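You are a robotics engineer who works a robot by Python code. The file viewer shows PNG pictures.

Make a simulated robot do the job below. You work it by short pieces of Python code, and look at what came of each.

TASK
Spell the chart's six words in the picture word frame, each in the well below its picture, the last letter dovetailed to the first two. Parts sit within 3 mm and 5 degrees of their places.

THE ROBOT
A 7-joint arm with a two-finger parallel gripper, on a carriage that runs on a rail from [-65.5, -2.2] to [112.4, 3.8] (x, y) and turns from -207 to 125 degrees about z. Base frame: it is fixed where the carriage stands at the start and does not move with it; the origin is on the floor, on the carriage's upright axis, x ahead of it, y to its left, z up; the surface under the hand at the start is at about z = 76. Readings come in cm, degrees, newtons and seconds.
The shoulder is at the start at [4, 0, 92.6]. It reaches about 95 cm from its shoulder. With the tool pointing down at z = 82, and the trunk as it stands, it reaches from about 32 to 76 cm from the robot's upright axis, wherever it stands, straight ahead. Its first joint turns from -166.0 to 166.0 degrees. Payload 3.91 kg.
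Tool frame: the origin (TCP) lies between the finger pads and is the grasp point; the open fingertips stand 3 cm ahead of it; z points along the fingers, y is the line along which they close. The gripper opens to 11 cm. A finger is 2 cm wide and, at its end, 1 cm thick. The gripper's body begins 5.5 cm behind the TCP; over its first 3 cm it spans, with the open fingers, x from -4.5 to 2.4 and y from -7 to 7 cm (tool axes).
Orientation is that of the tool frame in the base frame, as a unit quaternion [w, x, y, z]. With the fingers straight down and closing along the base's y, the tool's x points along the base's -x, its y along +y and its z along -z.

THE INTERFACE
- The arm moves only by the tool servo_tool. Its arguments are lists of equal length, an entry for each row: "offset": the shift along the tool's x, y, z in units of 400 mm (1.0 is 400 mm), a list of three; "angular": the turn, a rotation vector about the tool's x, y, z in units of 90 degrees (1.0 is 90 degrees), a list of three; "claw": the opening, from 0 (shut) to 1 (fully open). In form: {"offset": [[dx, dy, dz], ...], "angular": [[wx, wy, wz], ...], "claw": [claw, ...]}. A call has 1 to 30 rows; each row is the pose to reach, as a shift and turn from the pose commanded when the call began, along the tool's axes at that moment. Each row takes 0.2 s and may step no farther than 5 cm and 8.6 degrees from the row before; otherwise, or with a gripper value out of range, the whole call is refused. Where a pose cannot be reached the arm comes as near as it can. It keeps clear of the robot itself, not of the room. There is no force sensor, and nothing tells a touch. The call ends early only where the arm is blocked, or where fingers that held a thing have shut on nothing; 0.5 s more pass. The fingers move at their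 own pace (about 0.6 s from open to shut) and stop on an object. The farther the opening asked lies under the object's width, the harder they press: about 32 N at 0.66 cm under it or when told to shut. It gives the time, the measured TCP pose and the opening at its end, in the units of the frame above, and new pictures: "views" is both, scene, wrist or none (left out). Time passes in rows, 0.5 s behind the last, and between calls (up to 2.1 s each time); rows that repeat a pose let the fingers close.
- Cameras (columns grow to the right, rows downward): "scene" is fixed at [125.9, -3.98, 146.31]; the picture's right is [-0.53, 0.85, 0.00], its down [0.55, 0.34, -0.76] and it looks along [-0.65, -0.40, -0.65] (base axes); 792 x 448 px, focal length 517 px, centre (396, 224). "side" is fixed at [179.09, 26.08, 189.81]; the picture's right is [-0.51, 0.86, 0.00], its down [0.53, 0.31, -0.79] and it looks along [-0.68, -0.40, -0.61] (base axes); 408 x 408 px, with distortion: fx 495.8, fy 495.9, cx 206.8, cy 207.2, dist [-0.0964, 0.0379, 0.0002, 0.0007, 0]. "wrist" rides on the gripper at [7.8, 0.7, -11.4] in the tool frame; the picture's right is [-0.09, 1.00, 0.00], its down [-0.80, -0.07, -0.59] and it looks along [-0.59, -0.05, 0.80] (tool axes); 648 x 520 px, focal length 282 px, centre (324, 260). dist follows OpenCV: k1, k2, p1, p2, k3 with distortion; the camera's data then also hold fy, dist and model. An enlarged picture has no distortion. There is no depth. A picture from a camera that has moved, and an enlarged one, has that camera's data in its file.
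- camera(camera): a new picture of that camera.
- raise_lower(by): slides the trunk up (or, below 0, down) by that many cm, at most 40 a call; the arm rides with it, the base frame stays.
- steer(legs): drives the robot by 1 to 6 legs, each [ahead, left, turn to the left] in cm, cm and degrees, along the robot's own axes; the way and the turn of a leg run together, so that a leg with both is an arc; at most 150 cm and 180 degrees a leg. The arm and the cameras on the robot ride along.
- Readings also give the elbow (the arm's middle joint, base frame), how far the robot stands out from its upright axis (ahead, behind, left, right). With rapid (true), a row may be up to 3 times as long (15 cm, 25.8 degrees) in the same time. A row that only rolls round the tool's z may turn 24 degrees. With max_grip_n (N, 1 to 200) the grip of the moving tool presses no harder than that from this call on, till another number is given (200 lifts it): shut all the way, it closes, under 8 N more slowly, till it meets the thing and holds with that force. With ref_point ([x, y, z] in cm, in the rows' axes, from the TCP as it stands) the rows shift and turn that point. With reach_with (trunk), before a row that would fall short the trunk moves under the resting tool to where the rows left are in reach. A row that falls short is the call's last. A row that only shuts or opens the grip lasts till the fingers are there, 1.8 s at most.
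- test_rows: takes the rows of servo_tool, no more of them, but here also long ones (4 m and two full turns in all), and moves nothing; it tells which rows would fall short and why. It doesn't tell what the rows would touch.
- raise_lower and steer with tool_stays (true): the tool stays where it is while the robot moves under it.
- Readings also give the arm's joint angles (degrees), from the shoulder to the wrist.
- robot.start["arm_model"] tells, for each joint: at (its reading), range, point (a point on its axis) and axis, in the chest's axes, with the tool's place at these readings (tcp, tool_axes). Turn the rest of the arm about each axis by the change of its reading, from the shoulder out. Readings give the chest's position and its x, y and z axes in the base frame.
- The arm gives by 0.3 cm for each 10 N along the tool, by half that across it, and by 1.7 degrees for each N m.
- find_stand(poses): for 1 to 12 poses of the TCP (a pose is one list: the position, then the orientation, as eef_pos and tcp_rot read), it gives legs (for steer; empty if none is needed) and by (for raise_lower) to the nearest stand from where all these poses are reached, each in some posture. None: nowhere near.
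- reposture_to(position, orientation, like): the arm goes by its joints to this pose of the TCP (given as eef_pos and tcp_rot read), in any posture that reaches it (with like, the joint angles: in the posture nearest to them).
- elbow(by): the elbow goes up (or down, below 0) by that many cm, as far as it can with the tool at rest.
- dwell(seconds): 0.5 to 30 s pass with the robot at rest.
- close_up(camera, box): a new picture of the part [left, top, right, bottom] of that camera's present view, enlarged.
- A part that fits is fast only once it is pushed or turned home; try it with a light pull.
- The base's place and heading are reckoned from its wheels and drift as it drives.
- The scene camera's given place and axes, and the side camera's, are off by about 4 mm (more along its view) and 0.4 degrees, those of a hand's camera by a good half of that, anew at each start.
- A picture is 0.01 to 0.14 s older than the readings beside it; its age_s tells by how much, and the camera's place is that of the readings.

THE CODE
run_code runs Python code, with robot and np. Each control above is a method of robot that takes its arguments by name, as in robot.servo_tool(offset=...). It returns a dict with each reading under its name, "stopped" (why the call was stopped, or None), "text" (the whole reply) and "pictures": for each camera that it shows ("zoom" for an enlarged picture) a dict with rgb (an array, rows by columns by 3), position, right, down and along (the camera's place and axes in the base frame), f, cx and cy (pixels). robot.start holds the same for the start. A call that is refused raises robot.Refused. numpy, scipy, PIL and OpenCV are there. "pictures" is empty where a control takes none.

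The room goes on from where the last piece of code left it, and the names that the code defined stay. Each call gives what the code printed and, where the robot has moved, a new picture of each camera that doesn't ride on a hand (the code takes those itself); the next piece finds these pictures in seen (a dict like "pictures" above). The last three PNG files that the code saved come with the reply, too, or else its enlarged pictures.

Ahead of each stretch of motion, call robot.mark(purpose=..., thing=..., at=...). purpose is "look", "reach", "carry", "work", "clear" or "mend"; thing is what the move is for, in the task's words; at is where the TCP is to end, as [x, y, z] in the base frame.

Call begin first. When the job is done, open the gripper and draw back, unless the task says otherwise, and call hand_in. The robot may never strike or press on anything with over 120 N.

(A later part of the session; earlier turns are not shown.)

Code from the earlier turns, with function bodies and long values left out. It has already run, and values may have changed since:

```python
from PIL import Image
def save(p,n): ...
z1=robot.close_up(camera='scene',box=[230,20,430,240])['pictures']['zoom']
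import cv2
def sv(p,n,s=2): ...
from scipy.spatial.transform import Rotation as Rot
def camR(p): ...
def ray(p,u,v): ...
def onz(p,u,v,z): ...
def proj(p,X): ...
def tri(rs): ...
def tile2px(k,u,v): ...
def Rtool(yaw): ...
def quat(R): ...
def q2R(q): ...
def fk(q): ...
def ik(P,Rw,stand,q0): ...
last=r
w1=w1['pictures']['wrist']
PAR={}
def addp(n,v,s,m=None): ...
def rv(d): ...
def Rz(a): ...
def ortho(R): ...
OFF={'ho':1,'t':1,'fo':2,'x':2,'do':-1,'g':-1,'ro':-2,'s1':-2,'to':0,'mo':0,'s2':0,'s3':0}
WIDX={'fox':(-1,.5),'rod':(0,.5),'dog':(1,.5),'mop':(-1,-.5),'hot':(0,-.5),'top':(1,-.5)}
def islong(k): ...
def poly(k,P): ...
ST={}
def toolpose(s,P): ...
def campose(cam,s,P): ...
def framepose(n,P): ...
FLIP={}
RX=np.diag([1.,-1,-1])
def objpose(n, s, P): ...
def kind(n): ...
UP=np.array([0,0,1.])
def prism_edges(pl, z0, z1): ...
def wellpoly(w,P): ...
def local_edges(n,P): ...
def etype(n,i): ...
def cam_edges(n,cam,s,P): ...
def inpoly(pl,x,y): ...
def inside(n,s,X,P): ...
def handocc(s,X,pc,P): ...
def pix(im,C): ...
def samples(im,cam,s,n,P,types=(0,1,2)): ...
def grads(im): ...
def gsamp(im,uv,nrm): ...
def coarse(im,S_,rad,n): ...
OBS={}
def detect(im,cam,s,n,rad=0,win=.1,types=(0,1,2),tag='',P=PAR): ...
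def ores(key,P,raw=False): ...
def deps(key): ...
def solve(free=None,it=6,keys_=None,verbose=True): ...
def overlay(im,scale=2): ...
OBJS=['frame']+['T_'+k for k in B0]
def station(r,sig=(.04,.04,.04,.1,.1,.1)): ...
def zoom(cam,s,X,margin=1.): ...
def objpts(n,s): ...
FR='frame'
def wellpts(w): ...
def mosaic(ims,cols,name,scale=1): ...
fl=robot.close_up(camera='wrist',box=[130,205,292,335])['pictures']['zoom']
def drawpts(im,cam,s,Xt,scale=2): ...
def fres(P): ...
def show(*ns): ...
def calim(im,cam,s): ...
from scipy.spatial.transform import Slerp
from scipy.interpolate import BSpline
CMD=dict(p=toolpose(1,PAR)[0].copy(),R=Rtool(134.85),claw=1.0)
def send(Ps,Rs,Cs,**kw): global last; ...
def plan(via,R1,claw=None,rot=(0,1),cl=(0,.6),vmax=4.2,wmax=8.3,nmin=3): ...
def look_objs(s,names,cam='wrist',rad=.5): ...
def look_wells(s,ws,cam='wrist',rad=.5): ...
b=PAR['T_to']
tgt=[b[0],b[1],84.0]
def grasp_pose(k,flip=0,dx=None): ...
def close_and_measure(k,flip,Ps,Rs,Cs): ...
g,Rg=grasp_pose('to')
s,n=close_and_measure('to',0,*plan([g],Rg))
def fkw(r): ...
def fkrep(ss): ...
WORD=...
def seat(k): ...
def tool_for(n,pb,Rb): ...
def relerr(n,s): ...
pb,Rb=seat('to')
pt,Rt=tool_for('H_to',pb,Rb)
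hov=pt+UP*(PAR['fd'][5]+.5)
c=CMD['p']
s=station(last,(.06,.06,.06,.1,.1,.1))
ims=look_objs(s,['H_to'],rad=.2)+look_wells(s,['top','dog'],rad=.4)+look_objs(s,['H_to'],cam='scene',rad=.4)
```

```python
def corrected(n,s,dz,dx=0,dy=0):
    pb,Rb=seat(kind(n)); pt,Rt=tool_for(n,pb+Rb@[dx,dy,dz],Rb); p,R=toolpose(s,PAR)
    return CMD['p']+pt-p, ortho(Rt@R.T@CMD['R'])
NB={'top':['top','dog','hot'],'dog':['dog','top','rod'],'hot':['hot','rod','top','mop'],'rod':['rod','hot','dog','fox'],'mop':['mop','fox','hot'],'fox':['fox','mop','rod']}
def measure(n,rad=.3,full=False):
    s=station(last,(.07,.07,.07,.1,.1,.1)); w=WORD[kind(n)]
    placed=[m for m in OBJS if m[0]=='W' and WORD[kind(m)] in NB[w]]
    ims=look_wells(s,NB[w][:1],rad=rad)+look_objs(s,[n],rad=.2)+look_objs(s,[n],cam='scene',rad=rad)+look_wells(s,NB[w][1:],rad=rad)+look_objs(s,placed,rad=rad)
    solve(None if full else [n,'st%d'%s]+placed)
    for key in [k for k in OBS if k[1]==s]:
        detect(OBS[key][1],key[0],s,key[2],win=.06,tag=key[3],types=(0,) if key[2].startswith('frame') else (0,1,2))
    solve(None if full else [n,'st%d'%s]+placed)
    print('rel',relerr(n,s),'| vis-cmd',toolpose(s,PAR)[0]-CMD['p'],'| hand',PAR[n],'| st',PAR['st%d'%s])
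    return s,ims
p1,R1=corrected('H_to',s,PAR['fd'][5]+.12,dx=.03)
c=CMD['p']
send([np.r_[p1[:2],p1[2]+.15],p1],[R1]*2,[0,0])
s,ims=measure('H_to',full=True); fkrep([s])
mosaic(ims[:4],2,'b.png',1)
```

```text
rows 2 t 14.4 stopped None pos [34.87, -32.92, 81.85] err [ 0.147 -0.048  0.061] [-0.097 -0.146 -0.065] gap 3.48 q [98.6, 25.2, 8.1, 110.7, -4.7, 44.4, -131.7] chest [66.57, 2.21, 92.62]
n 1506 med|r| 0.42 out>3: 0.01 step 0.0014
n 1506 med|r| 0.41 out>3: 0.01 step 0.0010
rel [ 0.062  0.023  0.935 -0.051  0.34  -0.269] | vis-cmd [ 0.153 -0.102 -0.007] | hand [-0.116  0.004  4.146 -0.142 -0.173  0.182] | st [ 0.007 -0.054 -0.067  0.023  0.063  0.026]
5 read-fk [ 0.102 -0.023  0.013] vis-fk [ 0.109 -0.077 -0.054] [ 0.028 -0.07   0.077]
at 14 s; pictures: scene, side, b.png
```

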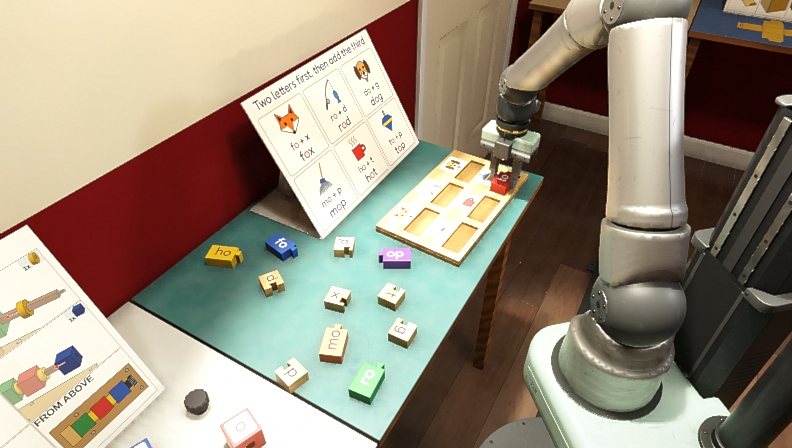

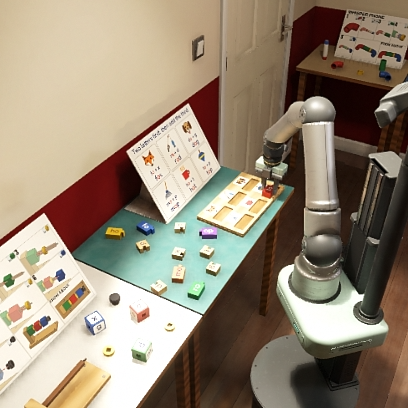

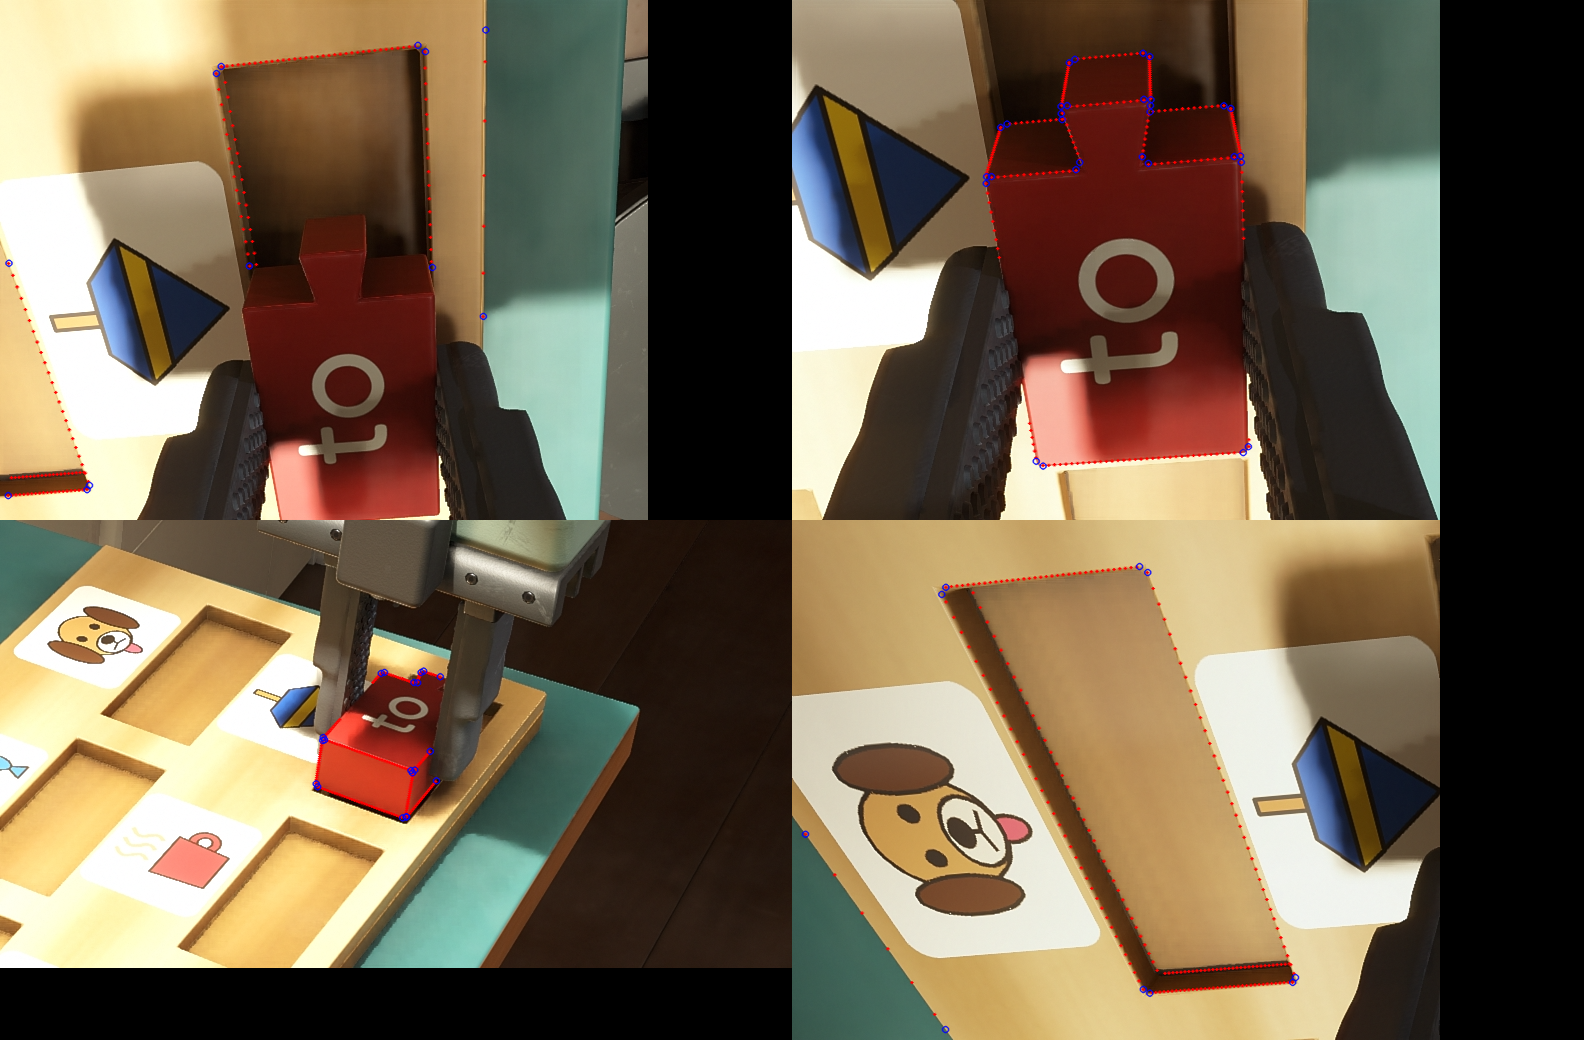

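```python
def corrected(n,s,dz,dx=0,dy=0,gain=.5):
    pb,Rb=seat(kind(n)); pb=pb+Rb@[dx,dy,dz]; pt,Rt=tool_for(n,pb,Rb); p,R=toolpose(s,PAR)
    dR=Rot.from_rotvec(gain*Rot.from_matrix(Rt@R.T).as_rotvec()).as_matrix()
    pt=pb-dR@R@PAR[n][:3]
    return CMD['p']+pt-p, ortho(dR@CMD['R'])
rows=[corrected('H_to',s,dz,dx) for dz,dx in ((.7,.04),(.3,.02),(-.03,0))]
send([r[0] for r in rows],[r[1] for r in rows],[0]*3)
s,ims=measure('H_to',full=True); fkrep([s])
mosaic(ims[:4],2,'b.png',1)
```

```text
rows 3 t 15.2 stopped None pos [34.82, -32.83, 80.98] err [0.022 0.019 0.155] [-0.074 -0.202 -0.199] gap 3.48 q [98.5, 26.0, 8.0, 111.1, -4.9, 43.2, -131.5] chest [66.57, 2.21, 92.63]
n 1576 med|r| 0.41 out>3: 0.01 step 0.0018
n 1576 med|r| 0.41 out>3: 0.01 step 0.0011
rel [ 0.075  0.008  0.102 -0.016  0.222 -0.274] | vis-cmd [ 0.067 -0.083  0.122] | hand [-0.114  0.002  4.145 -0.117 -0.148  0.205] | st [ 0.045 -0.102 -0.034  0.013  0.042  0.01 ]
6 read-fk [ 0.025  0.053 -0.019] vis-fk [ 0.07  -0.049 -0.053] [0.025 0.011 0.086]
at 15 s; pictures: scene, side, b.png
```

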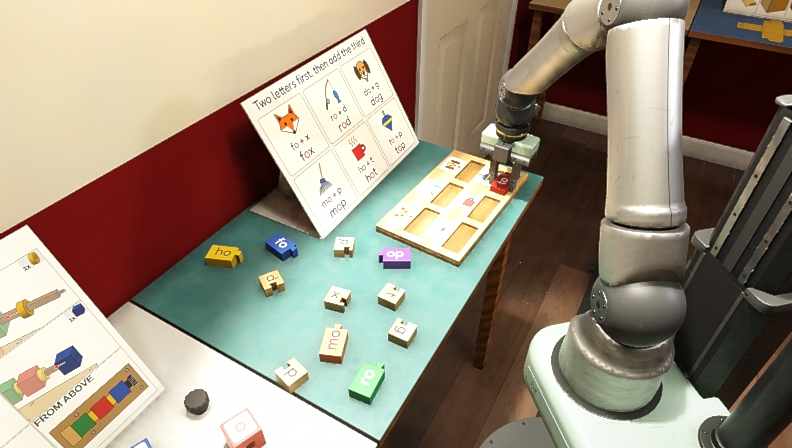

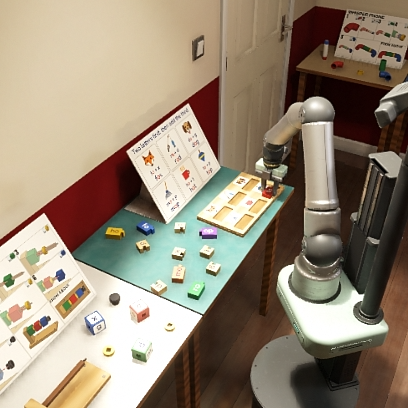

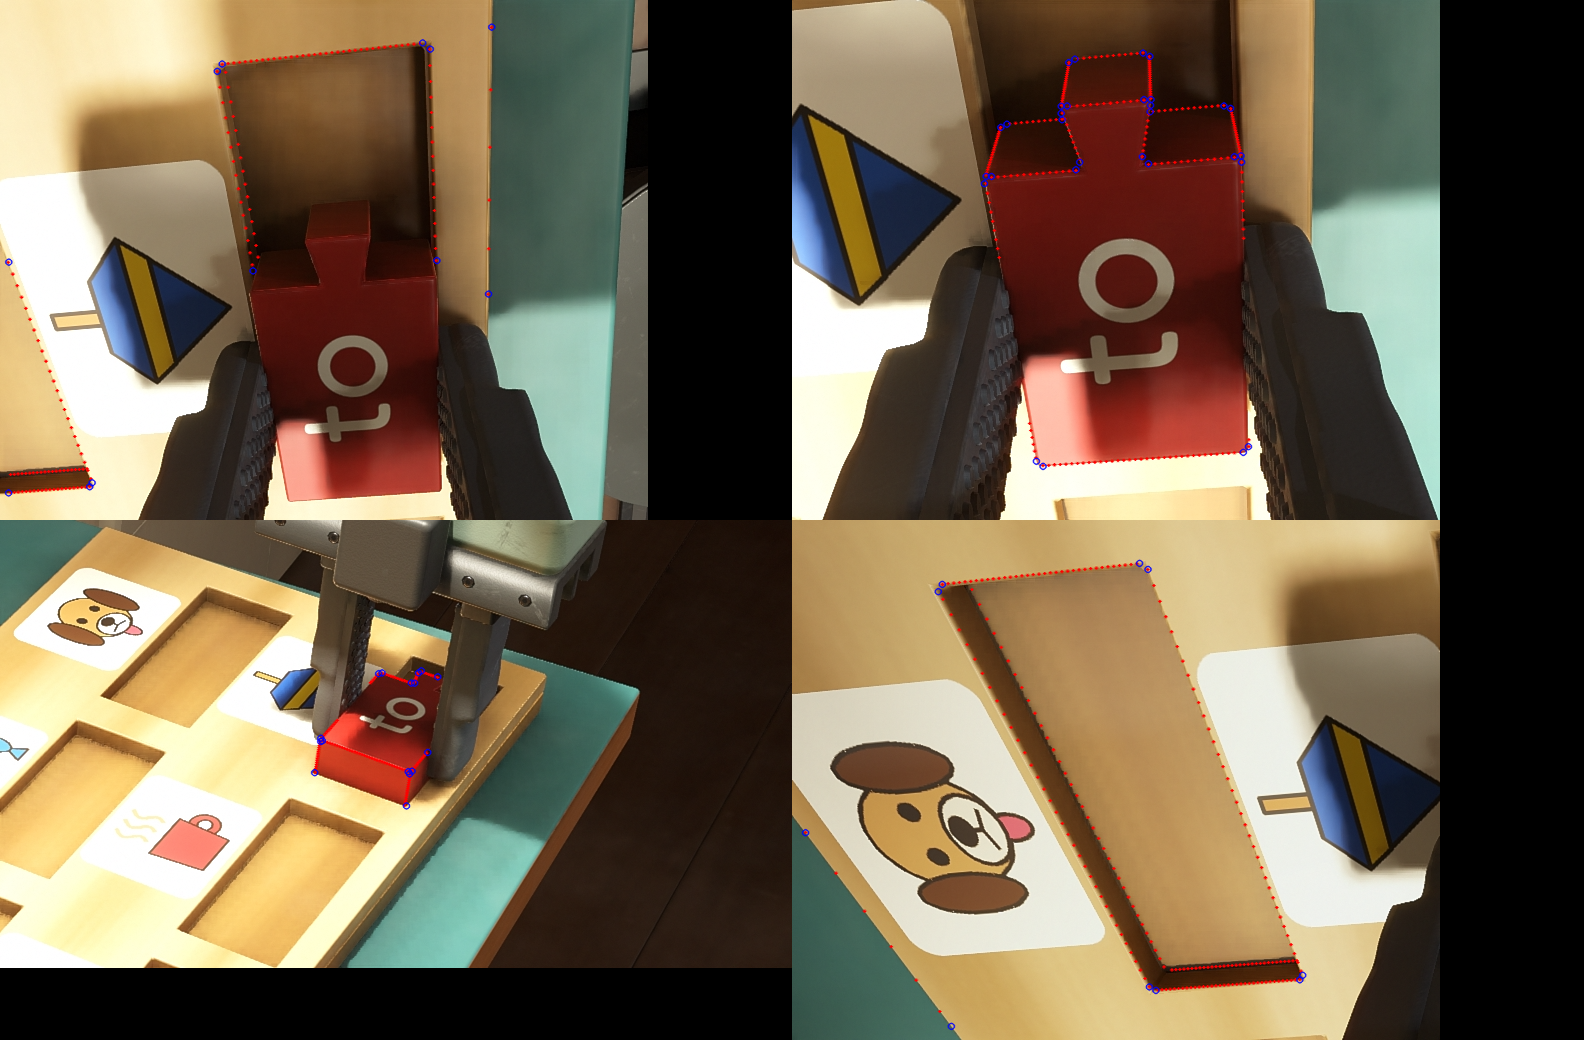

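```python
p1,R1=corrected('H_to',s,.10+.09,-.03,gain=0)
send([p1],[R1],[0])
s,ims=measure('H_to'); fkrep([s])
im=zoom('scene',s,[[60.9,-30.5,76.6]],1.); 
po,Ro=framepose(FR,PAR); pc,Rc=campose('scene',s,PAR); I=cv2.resize(im['rgb'],None,fx=2,fy=2,interpolation=cv2.INTER_CUBIC)
for z in (0,.9,1.0,1.73):
    for y in (0,1,2):
        q=pix(im,(po+Ro@[-PAR['fo'][0],PAR['fo'][1]+y,z]-pc)@Rc); cv2.circle(I,tuple(int(x) for x in q*2),1,(255,0,0),-1)
Image.fromarray(I[250:650,500:1100]).resize((1200,800)).save('a.png')
```

```text
rows 1 t 15.7 stopped None pos [34.96, -32.91, 80.92] err [ 0.057 -0.066  0.007] [-0.074 -0.202 -0.199] gap 3.48 q [98.4, 25.9, 8.0, 111.2, -4.9, 43.1, -131.4] chest [66.57, 2.2, 92.62]
n 276 med|r| 0.42 out>3: 0.01 step 0.0011
n 276 med|r| 0.40 out>3: 0.01 step 0.0018
rel [-0.039  0.027  0.118 -0.03   0.322 -0.242] | vis-cmd [ 0.072 -0.111  0.047] | hand [-0.114  0.001  4.142 -0.1   -0.212  0.205] | st [ 0.015 -0.045  0.04   0.043  0.005  0.042]
7 read-fk [ 0.096  0.025 -0.098] vis-fk [ 0.111 -0.02  -0.059] [ 0.113 -0.099  0.12 ]
Traceback (most recent call last):
  File "code17", line 6, in <module>
    po,Ro=framepose(FR,PAR); pc,Rc=campose('scene',s,PAR); I=cv2.resize(im['rgb'],None,fx=2,fy=2,interpolation=cv2.INTER_CUBIC)
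                                                                        ~~^^^^^^^
TypeError: 'NoneType' object is not subscriptable
at 16 s; pictures: scene, side, 096_zoom.png, 097_zoom.png, 098_zoom.png
```

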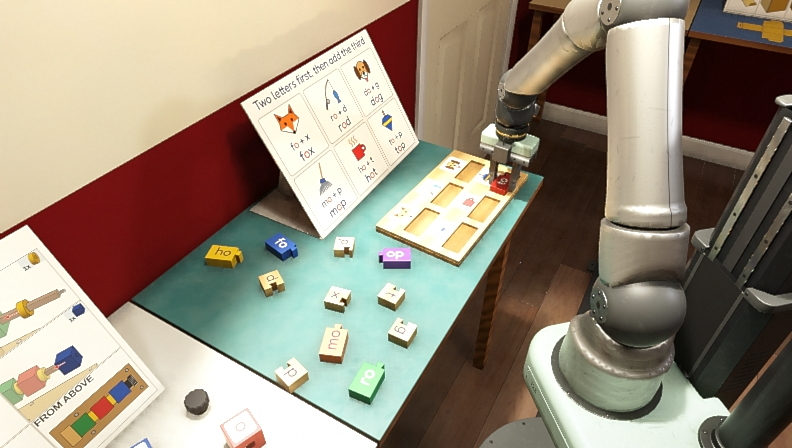

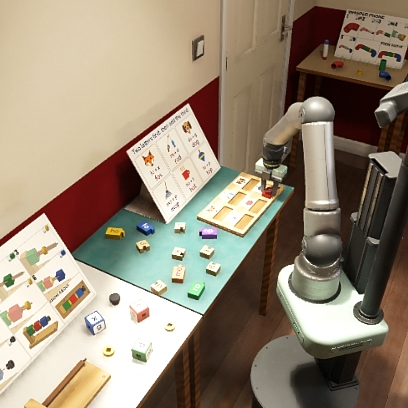

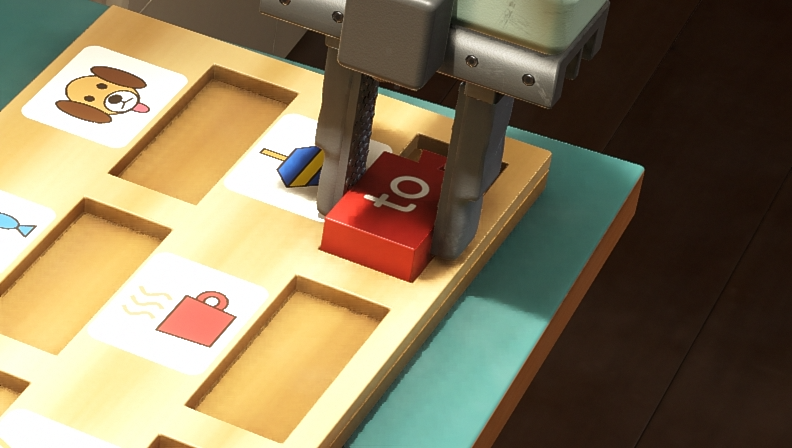

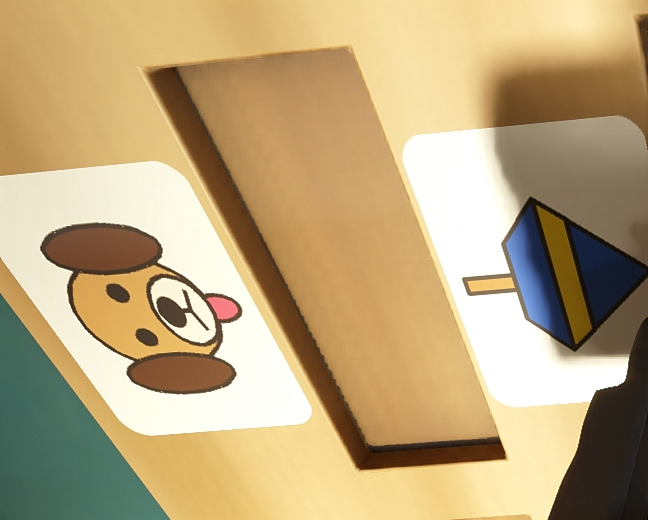

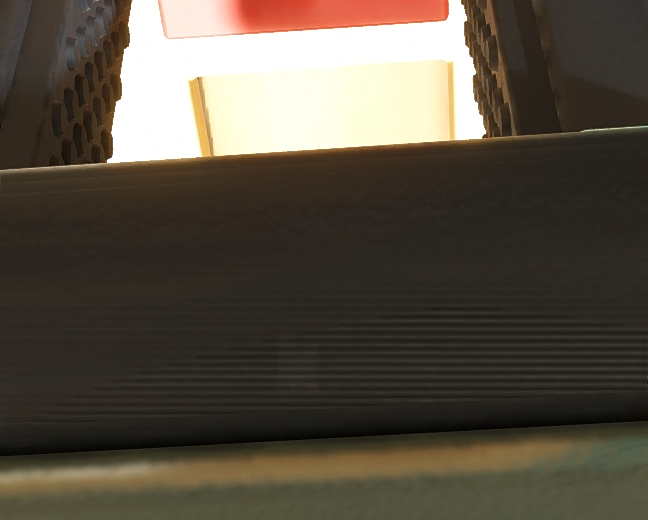

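```python
FLOOR=.105; RIM=PAR['fd'][5]; BIAS=np.array([.1,-.08,0])
cz1=calim(z1,'scene',0); cw1=calim(w1,'wrist',1); zt=PAR['zt'][0]
CBL=onz(cz1,384,444,zt+.4); CBR=onz(cz1,577,248,zt+.4)
o,d1=ray(cw1,560/2,375/2);_,d2=ray(calim(fl,'wrist',1),739/2,765/2); n_=np.cross(d1,d2); o2,d=ray(cz1,214,169); CTL=o2+d*((o-o2)@n_)/(d@n_)
print(CBL,onz(cw1,280,187.5,zt+.4),CBR,CTL,(CTL-CBL)@(CBR-CBL)/np.linalg.norm(CBR-CBL))
def boxpts(lo,hi,st=.6):
    g=[np.linspace(a,b,max(2,int((b-a)/st)+1)) for a,b in zip(lo,hi)]; return np.stack(np.meshgrid(*g),-1).reshape(-1,3)
def clearance(Ps,Rs,Cs):
    u=(CBR-CBL);Lu=np.linalg.norm(u);u=u/Lu; v=CTL-CBL; v=v-u*(v@u);Lv=np.linalg.norm(v);v/=Lv; best=(99,None)
    cyl=np.array([(r*np.cos(a),r*np.sin(a),z) for a in np.arange(0,6.28,.2) for r,z in ((3.9,-11),(3.9,-14),(4.8,-18),(5,-21),(4.8,-24))])
    body=np.vstack([boxpts((-2.3,-5.6,-7.2),(2.3,5.6,-5.4)),boxpts((-2.5,-5.9,-10.5),(2.5,5.9,-7.2)),boxpts((-4.6,-1.8,-10),(-2,1.8,-5.4)),boxpts((7,-1.5,-15),(11,3,-10.5)),cyl])
    for i,(p,R,c) in enumerate(zip(Ps,Rs,Cs)):
        g=max(c*5.5,1.8); X=np.vstack([body,boxpts((-1.1,-g-1.6,-5.4),(1.1,g+1.6,3))])@R.T+p-CBL
        D=np.linalg.norm(X-np.outer(np.clip(X@u,0,Lu),u)-np.outer(np.clip(X@v,0,Lv),v),axis=1).min()
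        if D<best[0]: best=(round(D,2),i)
    return best
def release_rows(n,s):
    k=kind(n); po,Ro=objpose(n,s,PAR); m='W_'+k
    addp(m,[po[0],po[1],np.degrees(np.arctan2(Ro[1,0],Ro[0,0])),FLOOR,0,0],[.15,.15,1.5,.03,.05,.05]); OBJS.remove(n); OBJS.append(m)
def travel(p1,R1,claw=None,h=85.5,mid=(),cl=(0,.3)):
    c=CMD['p']; d=(p1-c)*[1,1,0]; L=np.linalg.norm(d); a=min(5,L/3)
    d0=(np.r_[mid[0],0]-c)*[1,1,0] if len(mid) else d; d1=(p1-np.r_[mid[-1],0])*[1,1,0] if len(mid) else d
    A=np.r_[c[:2],h];B=np.r_[p1[:2],h]
    return plan([np.r_[c[:2],min(c[2]+1.5,h-1)],A,A+d0/np.linalg.norm(d0)*a]+[np.r_[m,h] for m in mid]+[B-d1/np.linalg.norm(d1)*a,B,np.r_[p1[:2],min(p1[2]+1.5,h-1)],p1],R1,claw=claw,rot=(3.2/(L+9),1-2.5/(L+9)),cl=cl)
NAME={'s1':'d','s2':'p','s3':'p'}
def nm(k): return '"%s" block'%NAME.get(k,k)
def let_go(n,s):
    robot.mark(purpose='clear',thing=nm(kind(n)),at=(CMD['p']+BIAS).tolist())
    send([CMD['p']],[CMD['R']],[.5]); release_rows(n,s)
    m='W_'+kind(n); s=station(last,(.07,.07,.07,.1,.1,.1)); w=WORD[kind(n)]
    placed=[m for m in OBJS if m[0]=='W' and WORD[kind(m)] in NB[w]]; mine=[m for m in placed if WORD[kind(m)]==w]
    ims=look_objs(s,mine,cam='scene',rad=.2)+look_objs(s,placed,rad=.3)+look_wells(s,NB[w],rad=.3)
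    solve(['st%d'%s]+placed)
    for m in mine: print(m,'rel',relerr(m,s))
    return s,ims
def fetch(k,flip,mid=(),dx=None):
    g,Rg=grasp_pose(k,flip,dx); rows=travel(g-BIAS,Rg,claw=.5,mid=mid); cl=clearance(*rows); print('chart clearance',cl)
    assert cl[0]>1.5
    t=send(*rows,test=True); print(t['text'])
    return g,rows
def grip(k,flip,g,rows):
    robot.mark(purpose='reach',thing=nm(k),at=g.tolist())
    s,n=close_and_measure(k,flip,*rows)
    near=[m for m in OBJS if m[0]=='T' and np.linalg.norm(PAR[m][:2]-g[:2])<18]
    ims=look_objs(s,[n],rad=.35)+look_objs(s,[n],cam='scene',rad=.35)+look_objs(s,near,rad=.35)
    solve([n,'st%d'%s]); show(n,'st%d'%s); print('vis-cmd',toolpose(s,PAR)[0]-CMD['p'])
    mosaic(ims[:2],2,'b.png',1); return s,n
s,ims=let_go('H_to',s)
g,rows=fetch('s2',180)
print(np.array(rows[0]))
```

```text
[ 68.155 -56.964  76.203] [ 68.571 -57.012  76.203] [ 26.285 -59.169  76.203] [ 69.421 -71.817 102.342] -0.48270432632692073
rows 1 t 16.3 stopped None pos [34.97, -32.91, 80.92] err [ 0.067 -0.066  0.007] [-0.074 -0.202 -0.199] gap 5.5 q [98.4, 25.9, 8.0, 111.2, -4.9, 43.1, -131.4] chest [66.56, 2.2, 92.62]
n 76 med|r| 0.44 out>3: 0.00 step 0.0009
W_to rel [-0.036  0.03   0.098  0.001 -0.004 -0.232]
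chart clearance (np.float64(7.03), 13)
every row is in reach
[[ 34.903 -32.844  82.554]
 [ 35.869 -33.322  85.318]
 [ 39.529 -35.136  85.5  ]
 [ 43.204 -36.958  85.5  ]
 [ 46.726 -38.703  85.5  ]
 [ 49.927 -40.289  85.5  ]
 [ 52.933 -41.779  85.5  ]
 [ 55.823 -43.211  85.5  ]
 [ 58.651 -44.612  85.5  ]
 [ 61.463 -46.006  85.5  ]
 [ 64.299 -47.411  85.5  ]
 [ 67.205 -48.851  85.5  ]
 [ 70.239 -50.355  85.5  ]
 [ 73.487 -51.964  85.5  ]
 [ 77.065 -53.737  85.5  ]
 [ 80.741 -55.559  85.5  ]
 [ 83.32  -56.837  83.432]
 [ 83.32  -56.837  80.97 ]
 [ 83.32  -56.837  79.945]]
at 16 s; pictures: scene, side, 103_zoom.png, 104_zoom.png, 105_zoom.png
```

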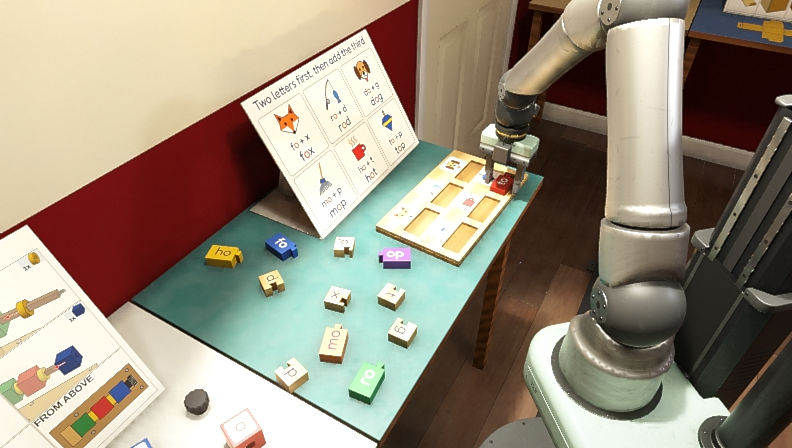

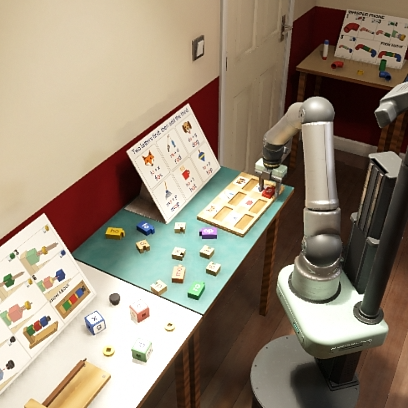

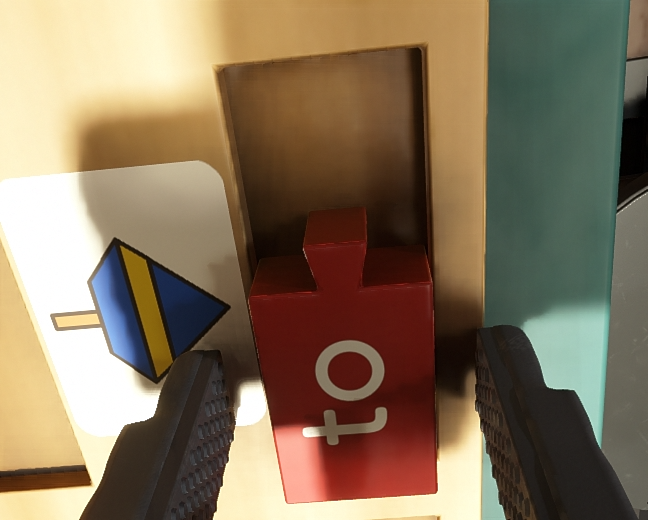

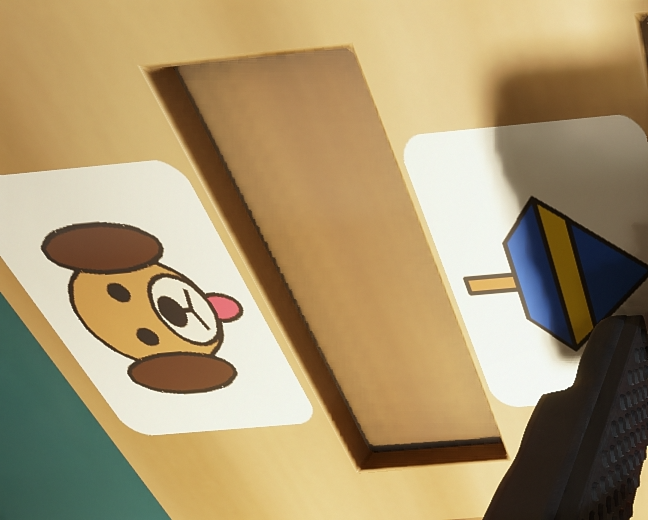

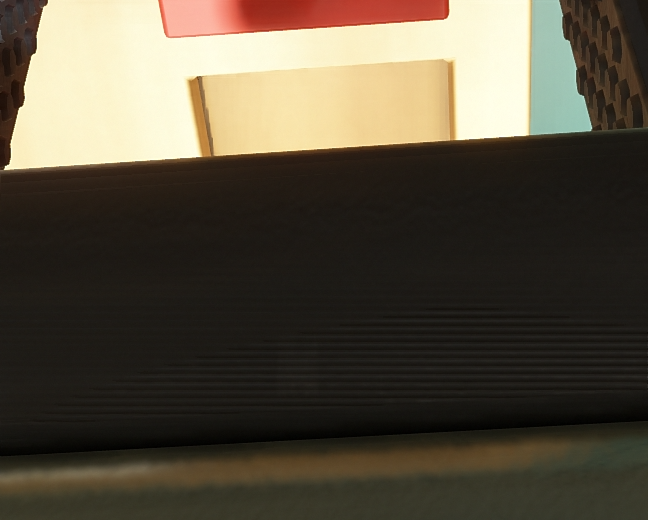

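```python
def plan2(via,R1,claw=None,rot=(0,1),cl=(0,.3),vmax=4.7,wmax=8.3,turn=None):
    pts=np.array([CMD['p']]+[np.array(v,float) for v in via]); k=min(2,len(pts)-1)
    kn=np.r_[[0]*k,np.linspace(0,1,len(pts)-k+1),[1]*k]; X=BSpline(kn,pts,k)(np.linspace(0,1,2500))
    ds=np.linalg.norm(np.diff(X,axis=0),axis=1)+1e-9; s=np.r_[0,np.cumsum(ds)]; u=s/s[-1]
    D=R1@CMD['R'].T; A=np.degrees(np.arctan2(D[1,0],D[0,0]))
    if turn is not None and A*turn<0: A+=360*np.sign(turn)
    w=Rot.from_matrix(D@Rz(-A)).as_rotvec()
    f=np.clip((u-rot[0])/(rot[1]-rot[0]),0,1); f=.5*f+.5*f*f*(3-2*f)
    sm=(s[1:]+s[:-1])/2; v=np.minimum(vmax,np.minimum(np.sqrt(.3+2.2*sm),np.sqrt(.02+1.3*(s[-1]-sm))))
    c=np.r_[0,np.cumsum(np.maximum(ds/v,np.diff(f)*abs(A)/wmax))]
    N=int(np.ceil(c[-1])); tt=np.arange(1,N+1)/N*c[-1]
    Ps=np.stack([np.interp(tt,c,X[:,i]) for i in range(3)],1); ff=np.interp(tt,c,f); uu=np.interp(tt,c,u)
    Rs=[Rot.from_rotvec(w*a).as_matrix()@Rz(A*a)@CMD['R'] for a in ff]
    c1=CMD['claw'] if claw is None else claw
    return list(Ps),Rs,list(CMD['claw']+(c1-CMD['claw'])*np.clip((uu-cl[0])/(cl[1]-cl[0]),0,1))
def travel(p1,R1,claw=None,h=86.5,mid=(),cl=(0,.3),turn=None):
    c=CMD['p']; d=(p1-c)*[1,1,0]; L=np.linalg.norm(d); a=min(10,L/3)
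    d0=(np.r_[mid[0],0]-c)*[1,1,0] if len(mid) else d; d1=(p1-np.r_[mid[-1],0])*[1,1,0] if len(mid) else d
    A=np.r_[c[:2],h];B=np.r_[p1[:2],h]; n0=np.linalg.norm(d0);n1=np.linalg.norm(d1)
    return plan2([np.r_[c[:2],c[2]+.3],A,A+d0/n0*min(a,.7*n0)]+[np.r_[m,h] for m in mid]+[B-d1/n1*min(a,.7*n1),B,np.r_[p1[:2],p1[2]+.3],p1],R1,claw=claw,rot=(2.2/(L+9),1-2.2/(L+9)),cl=cl,turn=turn)
def close_and_measure(k,flip,Ps,Rs,Cs):
    sendlong(Ps+[Ps[-1]],Rs+[Rs[-1]],Cs+[0.],max_grip_n=25)
    n='H_'+k; OBJS.remove('T_'+k); OBJS.append(n); FLIP[n]=flip
    s=station(last,(.06,.06,.06,.1,.1,.1)); p,R=toolpose(s,PAR); po,Ro=objpose('T_'+k,s,PAR); v=R.T@(po-p)
    addp(n,[v[0],0,v[2],0,0,0],[.15,.1,.06,.4,.6,.4])
    return s,n
def sendlong(Ps,Rs,Cs,**kw):
    if len(Ps)>30:
        # same smooth path, a little quicker so that it is one motion
        t=np.linspace(0,len(Ps)-2,30)[1:] ; sl=Slerp(np.arange(len(Rs)),Rot.from_matrix(np.array(Rs)))
        P2=[np.array([np.interp(a,np.arange(len(Ps)),np.array(Ps)[:,i]) for i in range(3)]) for a in t]+[Ps[-1]]
        return send(P2,list(sl(t).as_matrix())+[Rs[-1]],list(np.interp(t,np.arange(len(Cs)),Cs))+[Cs[-1]],rapid=True,**kw)
    return send(Ps,Rs,Cs,**kw)
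def fetch(k,flip,mid=(),dx=None,turn=None):
    g,Rg=grasp_pose(k,flip,dx); rows=travel(g-BIAS,Rg,claw=.5,mid=mid,turn=turn); cl=clearance(*rows); print('chart clearance',cl,'rows',len(rows[0]))
    assert cl[0]>1.5
    t=send(*[r[::-1][::2][::-1] for r in rows],test=True); print(t['text']); assert 'every row' in t['text']
    return g,rows
g,rows=fetch('s2',180); print(np.array(rows[0])[[0,1,2,3,-5,-4,-3,-2,-1]])
s,n=grip('s2',180,g,rows)
```

```text
chart clearance (np.float64(7.58), 13) rows 21
every row is in reach
[[ 34.903 -32.844  82.004]
 [ 34.921 -32.853  84.184]
 [ 36.963 -33.865  86.226]
 [ 40.832 -35.782  86.5  ]
 [ 82.557 -56.459  85.421]
 [ 83.32  -56.837  83.267]
 [ 83.32  -56.837  81.515]
 [ 83.32  -56.837  80.408]
 [ 83.32  -56.837  79.945]]
rows 22 t 21.8 stopped None pos [83.38, -56.82, 80.21] err [0.06  0.017 0.265] [0.04  0.157 0.016] gap 3.48 q [29.1, 39.5, -2.6, 88.0, 1.9, 52.6, 41.4] chest [66.56, 2.2, 92.61]
n 114 med|r| 0.45 out>3: 0.00 step 0.0012
H_s2 [-0.043 -0.008  4.285 -0.117 -0.442  0.16 ] +- [0.016 0.012 0.026 0.222 0.208 0.215]
st9 [ 0.013  0.058 -0.092 -0.068 -0.049  0.054] +- [0.008 0.009 0.014 0.069 0.043 0.033]
vis-cmd [0.073 0.075 0.173]
at 22 s; pictures: scene, side, b.png
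```

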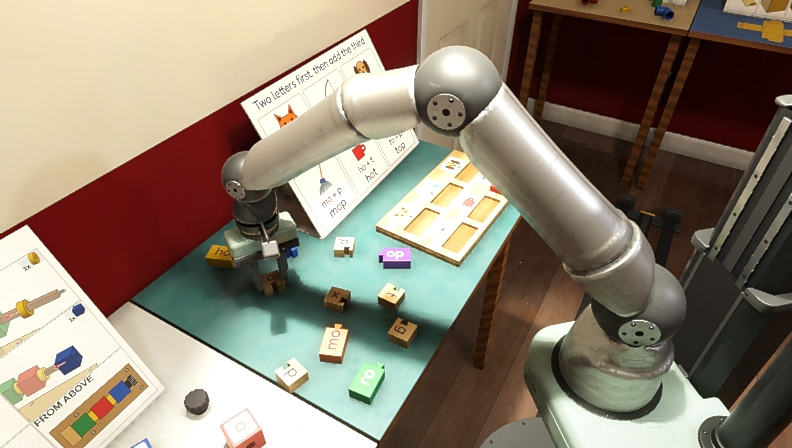

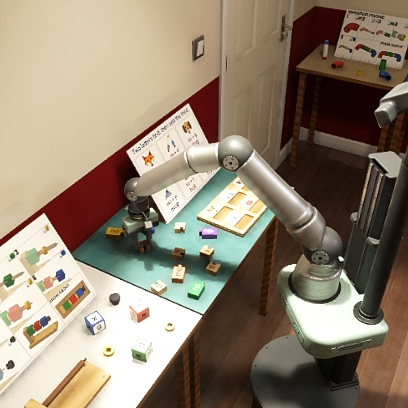

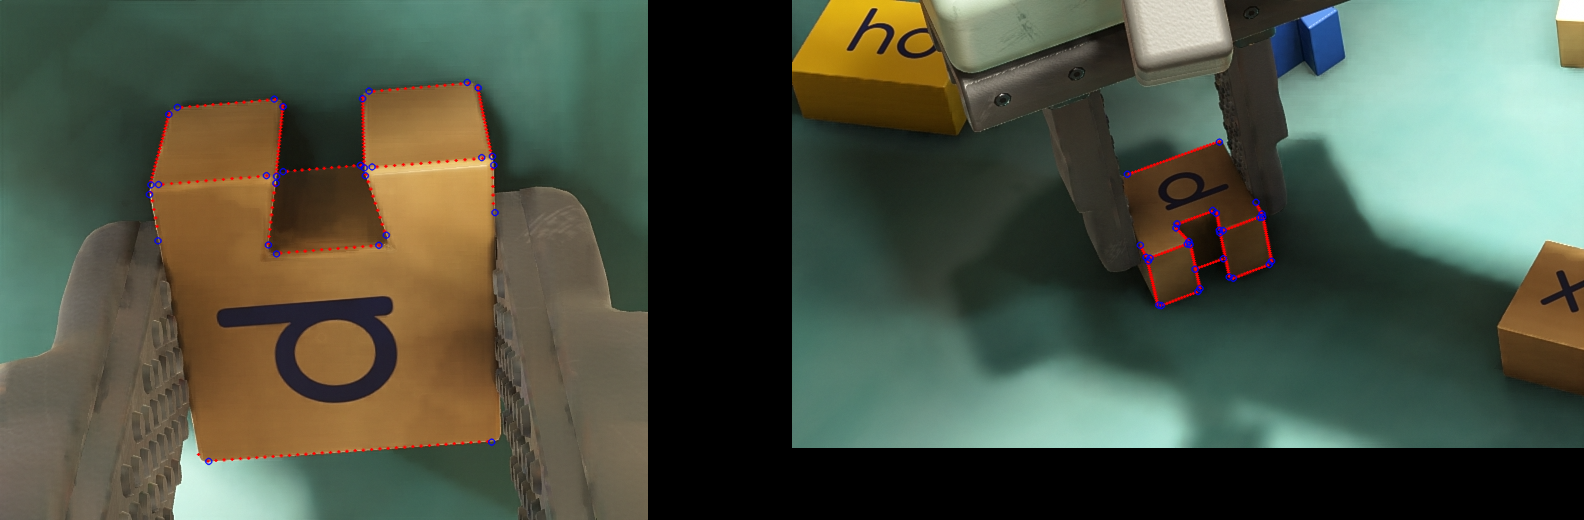

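```python
WORD['s2']='top';WORD['s3']='mop'
PART={'s2':'to','s3':'mo','t':'ho','x':'fo','g':'do','s1':'ro'}
GAP=.045
def seat(k):
    w=WORD[k]; i,j=WIDX[w]; L,W_,px,py,h,d=PAR['fd']; a,b=PAR['bd'][:2]; gap=(L-a-b)/3; po,Ro=framepose(FR,PAR)
    if islong(k): return po+Ro@[i*px-L/2+gap+a/2,j*py,h],Ro
    pl,Rl=objpose('W_'+PART[k],0,PAR); o=PAR['tail'][6]*OFF[k]
    c=pl+Rl@[a/2+GAP+.4,o,0]; p=c-Ro@[-b/2+.4,o,0]; p[2]=po[2]+h
    return p,Ro
def carry(n,mid=(),turn=None,above=.45,full=False):
    k=kind(n); pb,Rb=seat(k); pt,Rt=tool_for(n,pb+UP*FLOOR,Rb)
    hov=pt+UP*((RIM-FLOOR if islong(k) else PAR['bd'][3])+above)
    rows=travel(hov-BIAS,Rt,mid=mid,turn=turn); cl=clearance(*rows); print('chart clearance',cl,'rows',len(rows[0])); assert cl[0]>1.
    t=send(*[r[::-1][::2][::-1] for r in rows],test=True); print(t['text']); assert 'every row' in t['text']
    robot.mark(purpose='carry',thing=nm(k),at=pt.tolist())
    sendlong(*rows)
    s,ims=measure(n,rad=.45,full=full); mosaic(ims[:3]+ims[-1:],2,'b.png',1); return s,ims
s,ims=carry('H_s2',full=True); show('wc','zt','bd','tail','fd','frame'); print(relerr('W_to',s)); fkrep([s])
```

```text
chart clearance (np.float64(7.05), 5) rows 19
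every row is in reach
rows 19 t 26.1 stopped None pos [30.59, -32.66, 83.78] err [0.01  0.137 0.098] [ 0.003  0.1   -0.01 ] gap 3.49 q [76.4, 29.3, -24.6, 103.1, 15.4, 51.4, 27.9] chest [66.56, 2.21, 92.61]
n 1942 med|r| 0.41 out>3: 0.01 step 0.0014
n 1936 med|r| 0.40 out>3: 0.00 step 0.0013
rel [-0.127 -0.067  2.71  -0.065 -0.193  0.061] | vis-cmd [ 0.178  0.027 -0.002] | hand [-0.027 -0.     4.308 -0.1   -0.497  0.131] | st [ 0.168 -0.111 -0.099  0.048  0.037 -0.008]
wc [  7.91    0.81  -11.435   0.017   0.015   0.168] +- [0.018 0.016 0.036 0.033 0.041 0.05 ]
zt [75.765] +- [0.039]
bd [5.175 3.593 3.587 2.145] +- [0.005 0.004 0.003 0.005]
tail [0.406 0.616 0.897 0.453 0.654 0.901 0.348] +- [0.004 0.003 0.003 0.003 0.004 0.003 0.002]
fd [ 8.99   3.756 10.78   8.773  0.897  0.832] +- [0.008 0.004 0.009 0.007 0.012 0.006]
frame [ 43.879 -37.476 178.769] +- [0.02  0.02  0.047]
[-0.025  0.031  0.098  0.001  0.004 -0.23 ]
10 read-fk [0.133 0.103 0.1  ] vis-fk [ 0.301 -0.007  0.   ] [ 0.044  0.225 -0.007]
at 26 s; pictures: scene, side, b.png
```

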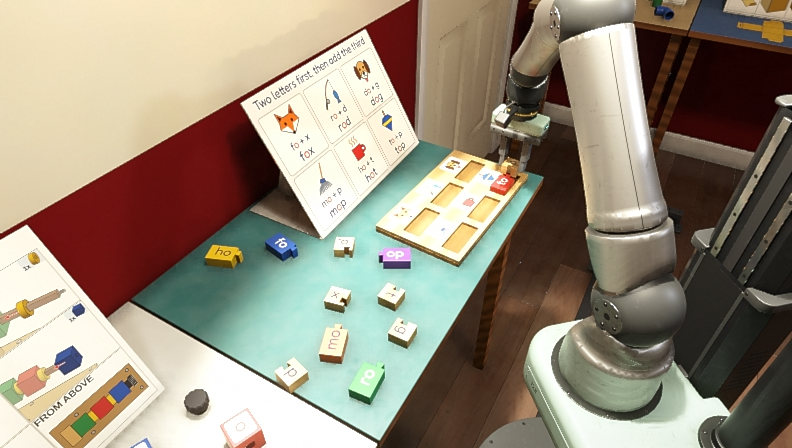

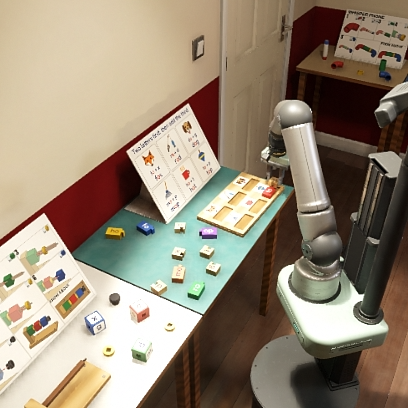

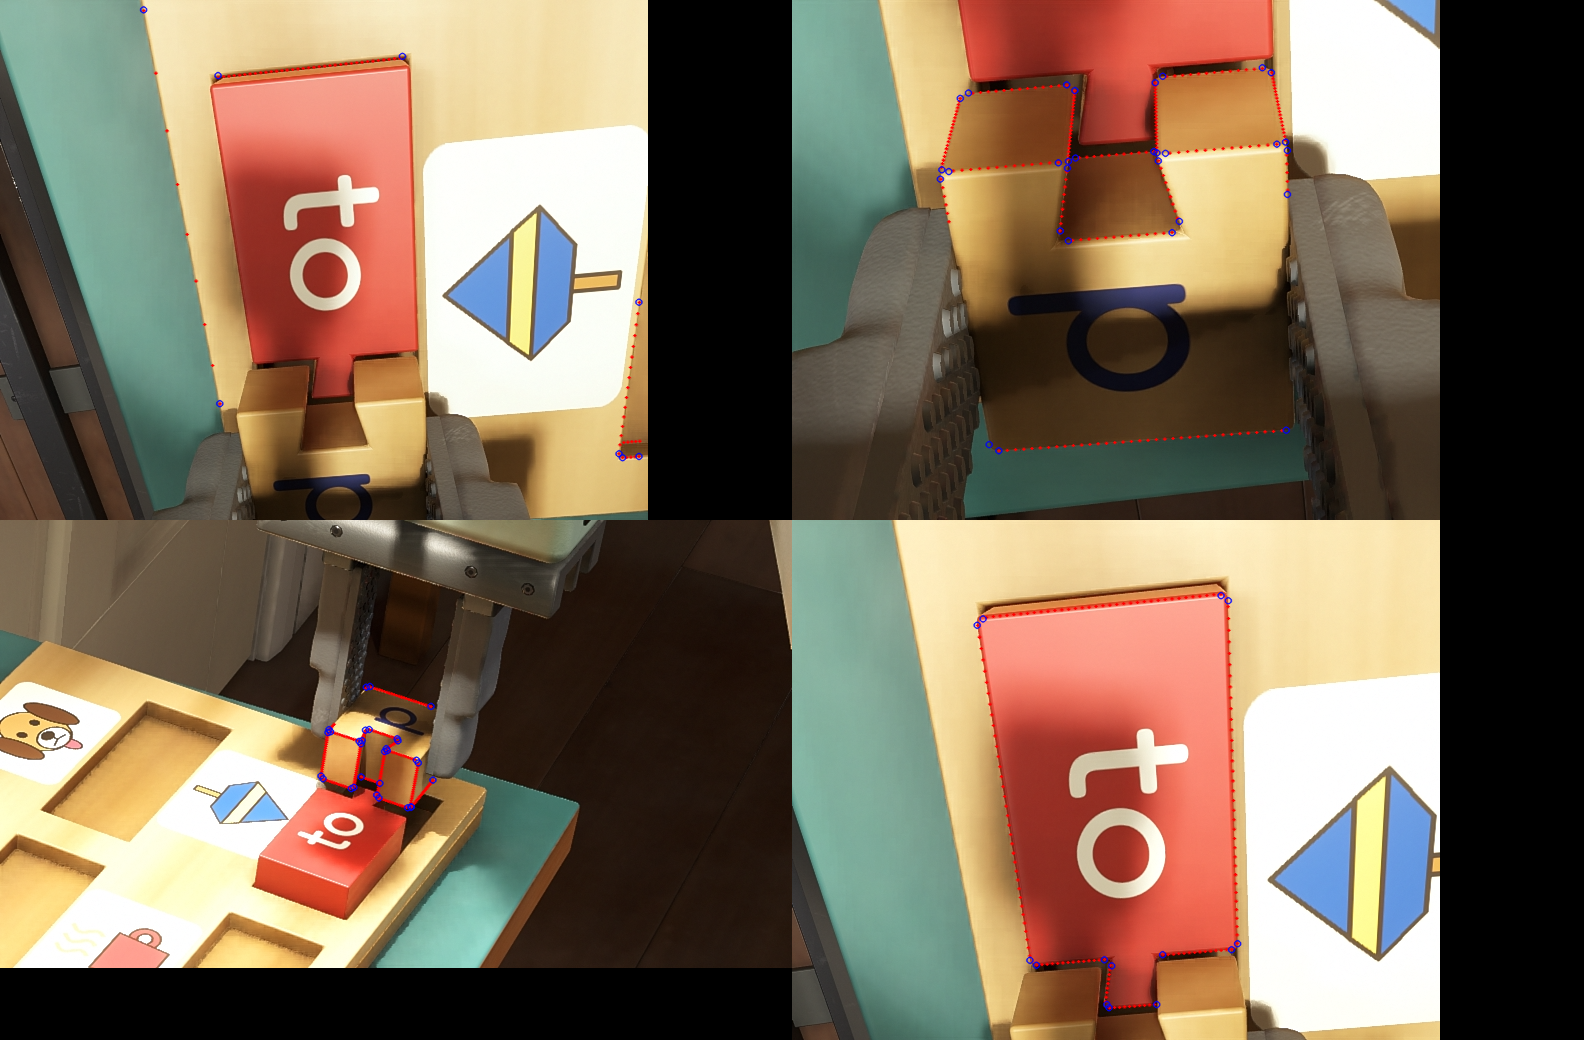

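```python
def approach(n,s,gap=.1,full=False,gain=.3):
    k=kind(n); z=(RIM if islong(k) else FLOOR+PAR['bd'][3])+gap
    p1,R1=corrected(n,s,z,dx=.03 if islong(k) else 0,gain=gain)
    send([np.r_[p1[:2],p1[2]+.4*(CMD['p'][2]-p1[2])],p1],[R1]*2,[0,0])
    s,ims=measure(n,full=full); mosaic(ims[1:3],2,'b.png',1); return s,ims
s,ims=approach('H_s2',s)
def joint_pic(n,s):
    po,Ro=objpose(n,s,PAR); im=zoom('wrist',s,[po+Ro@[-1.3,0,0]],1.5); sv(im,'a.png')
joint_pic('H_s2',s)
```

```text
rows 2 t 26.9 stopped None pos [30.52, -32.8, 83.34] err [0.073 0.06  0.018] [0.024 0.157 0.009] gap 3.49 q [76.5, 29.7, -24.5, 103.1, 15.6, 51.0, 27.8] chest [66.57, 2.21, 92.61]
n 288 med|r| 0.30 out>3: 0.02 step 0.0028
n 286 med|r| 0.27 out>3: 0.00 step 0.0012
rel [-0.064 -0.002  2.415 -0.135 -0.187  0.062] | vis-cmd [0.244 0.023 0.06 ] | hand [-0.026  0.     4.306 -0.084 -0.515  0.112] | st [ 0.171 -0.037  0.043  0.102  0.012 -0.026]
at 27 s; pictures: scene, side, b.png, a.png
```

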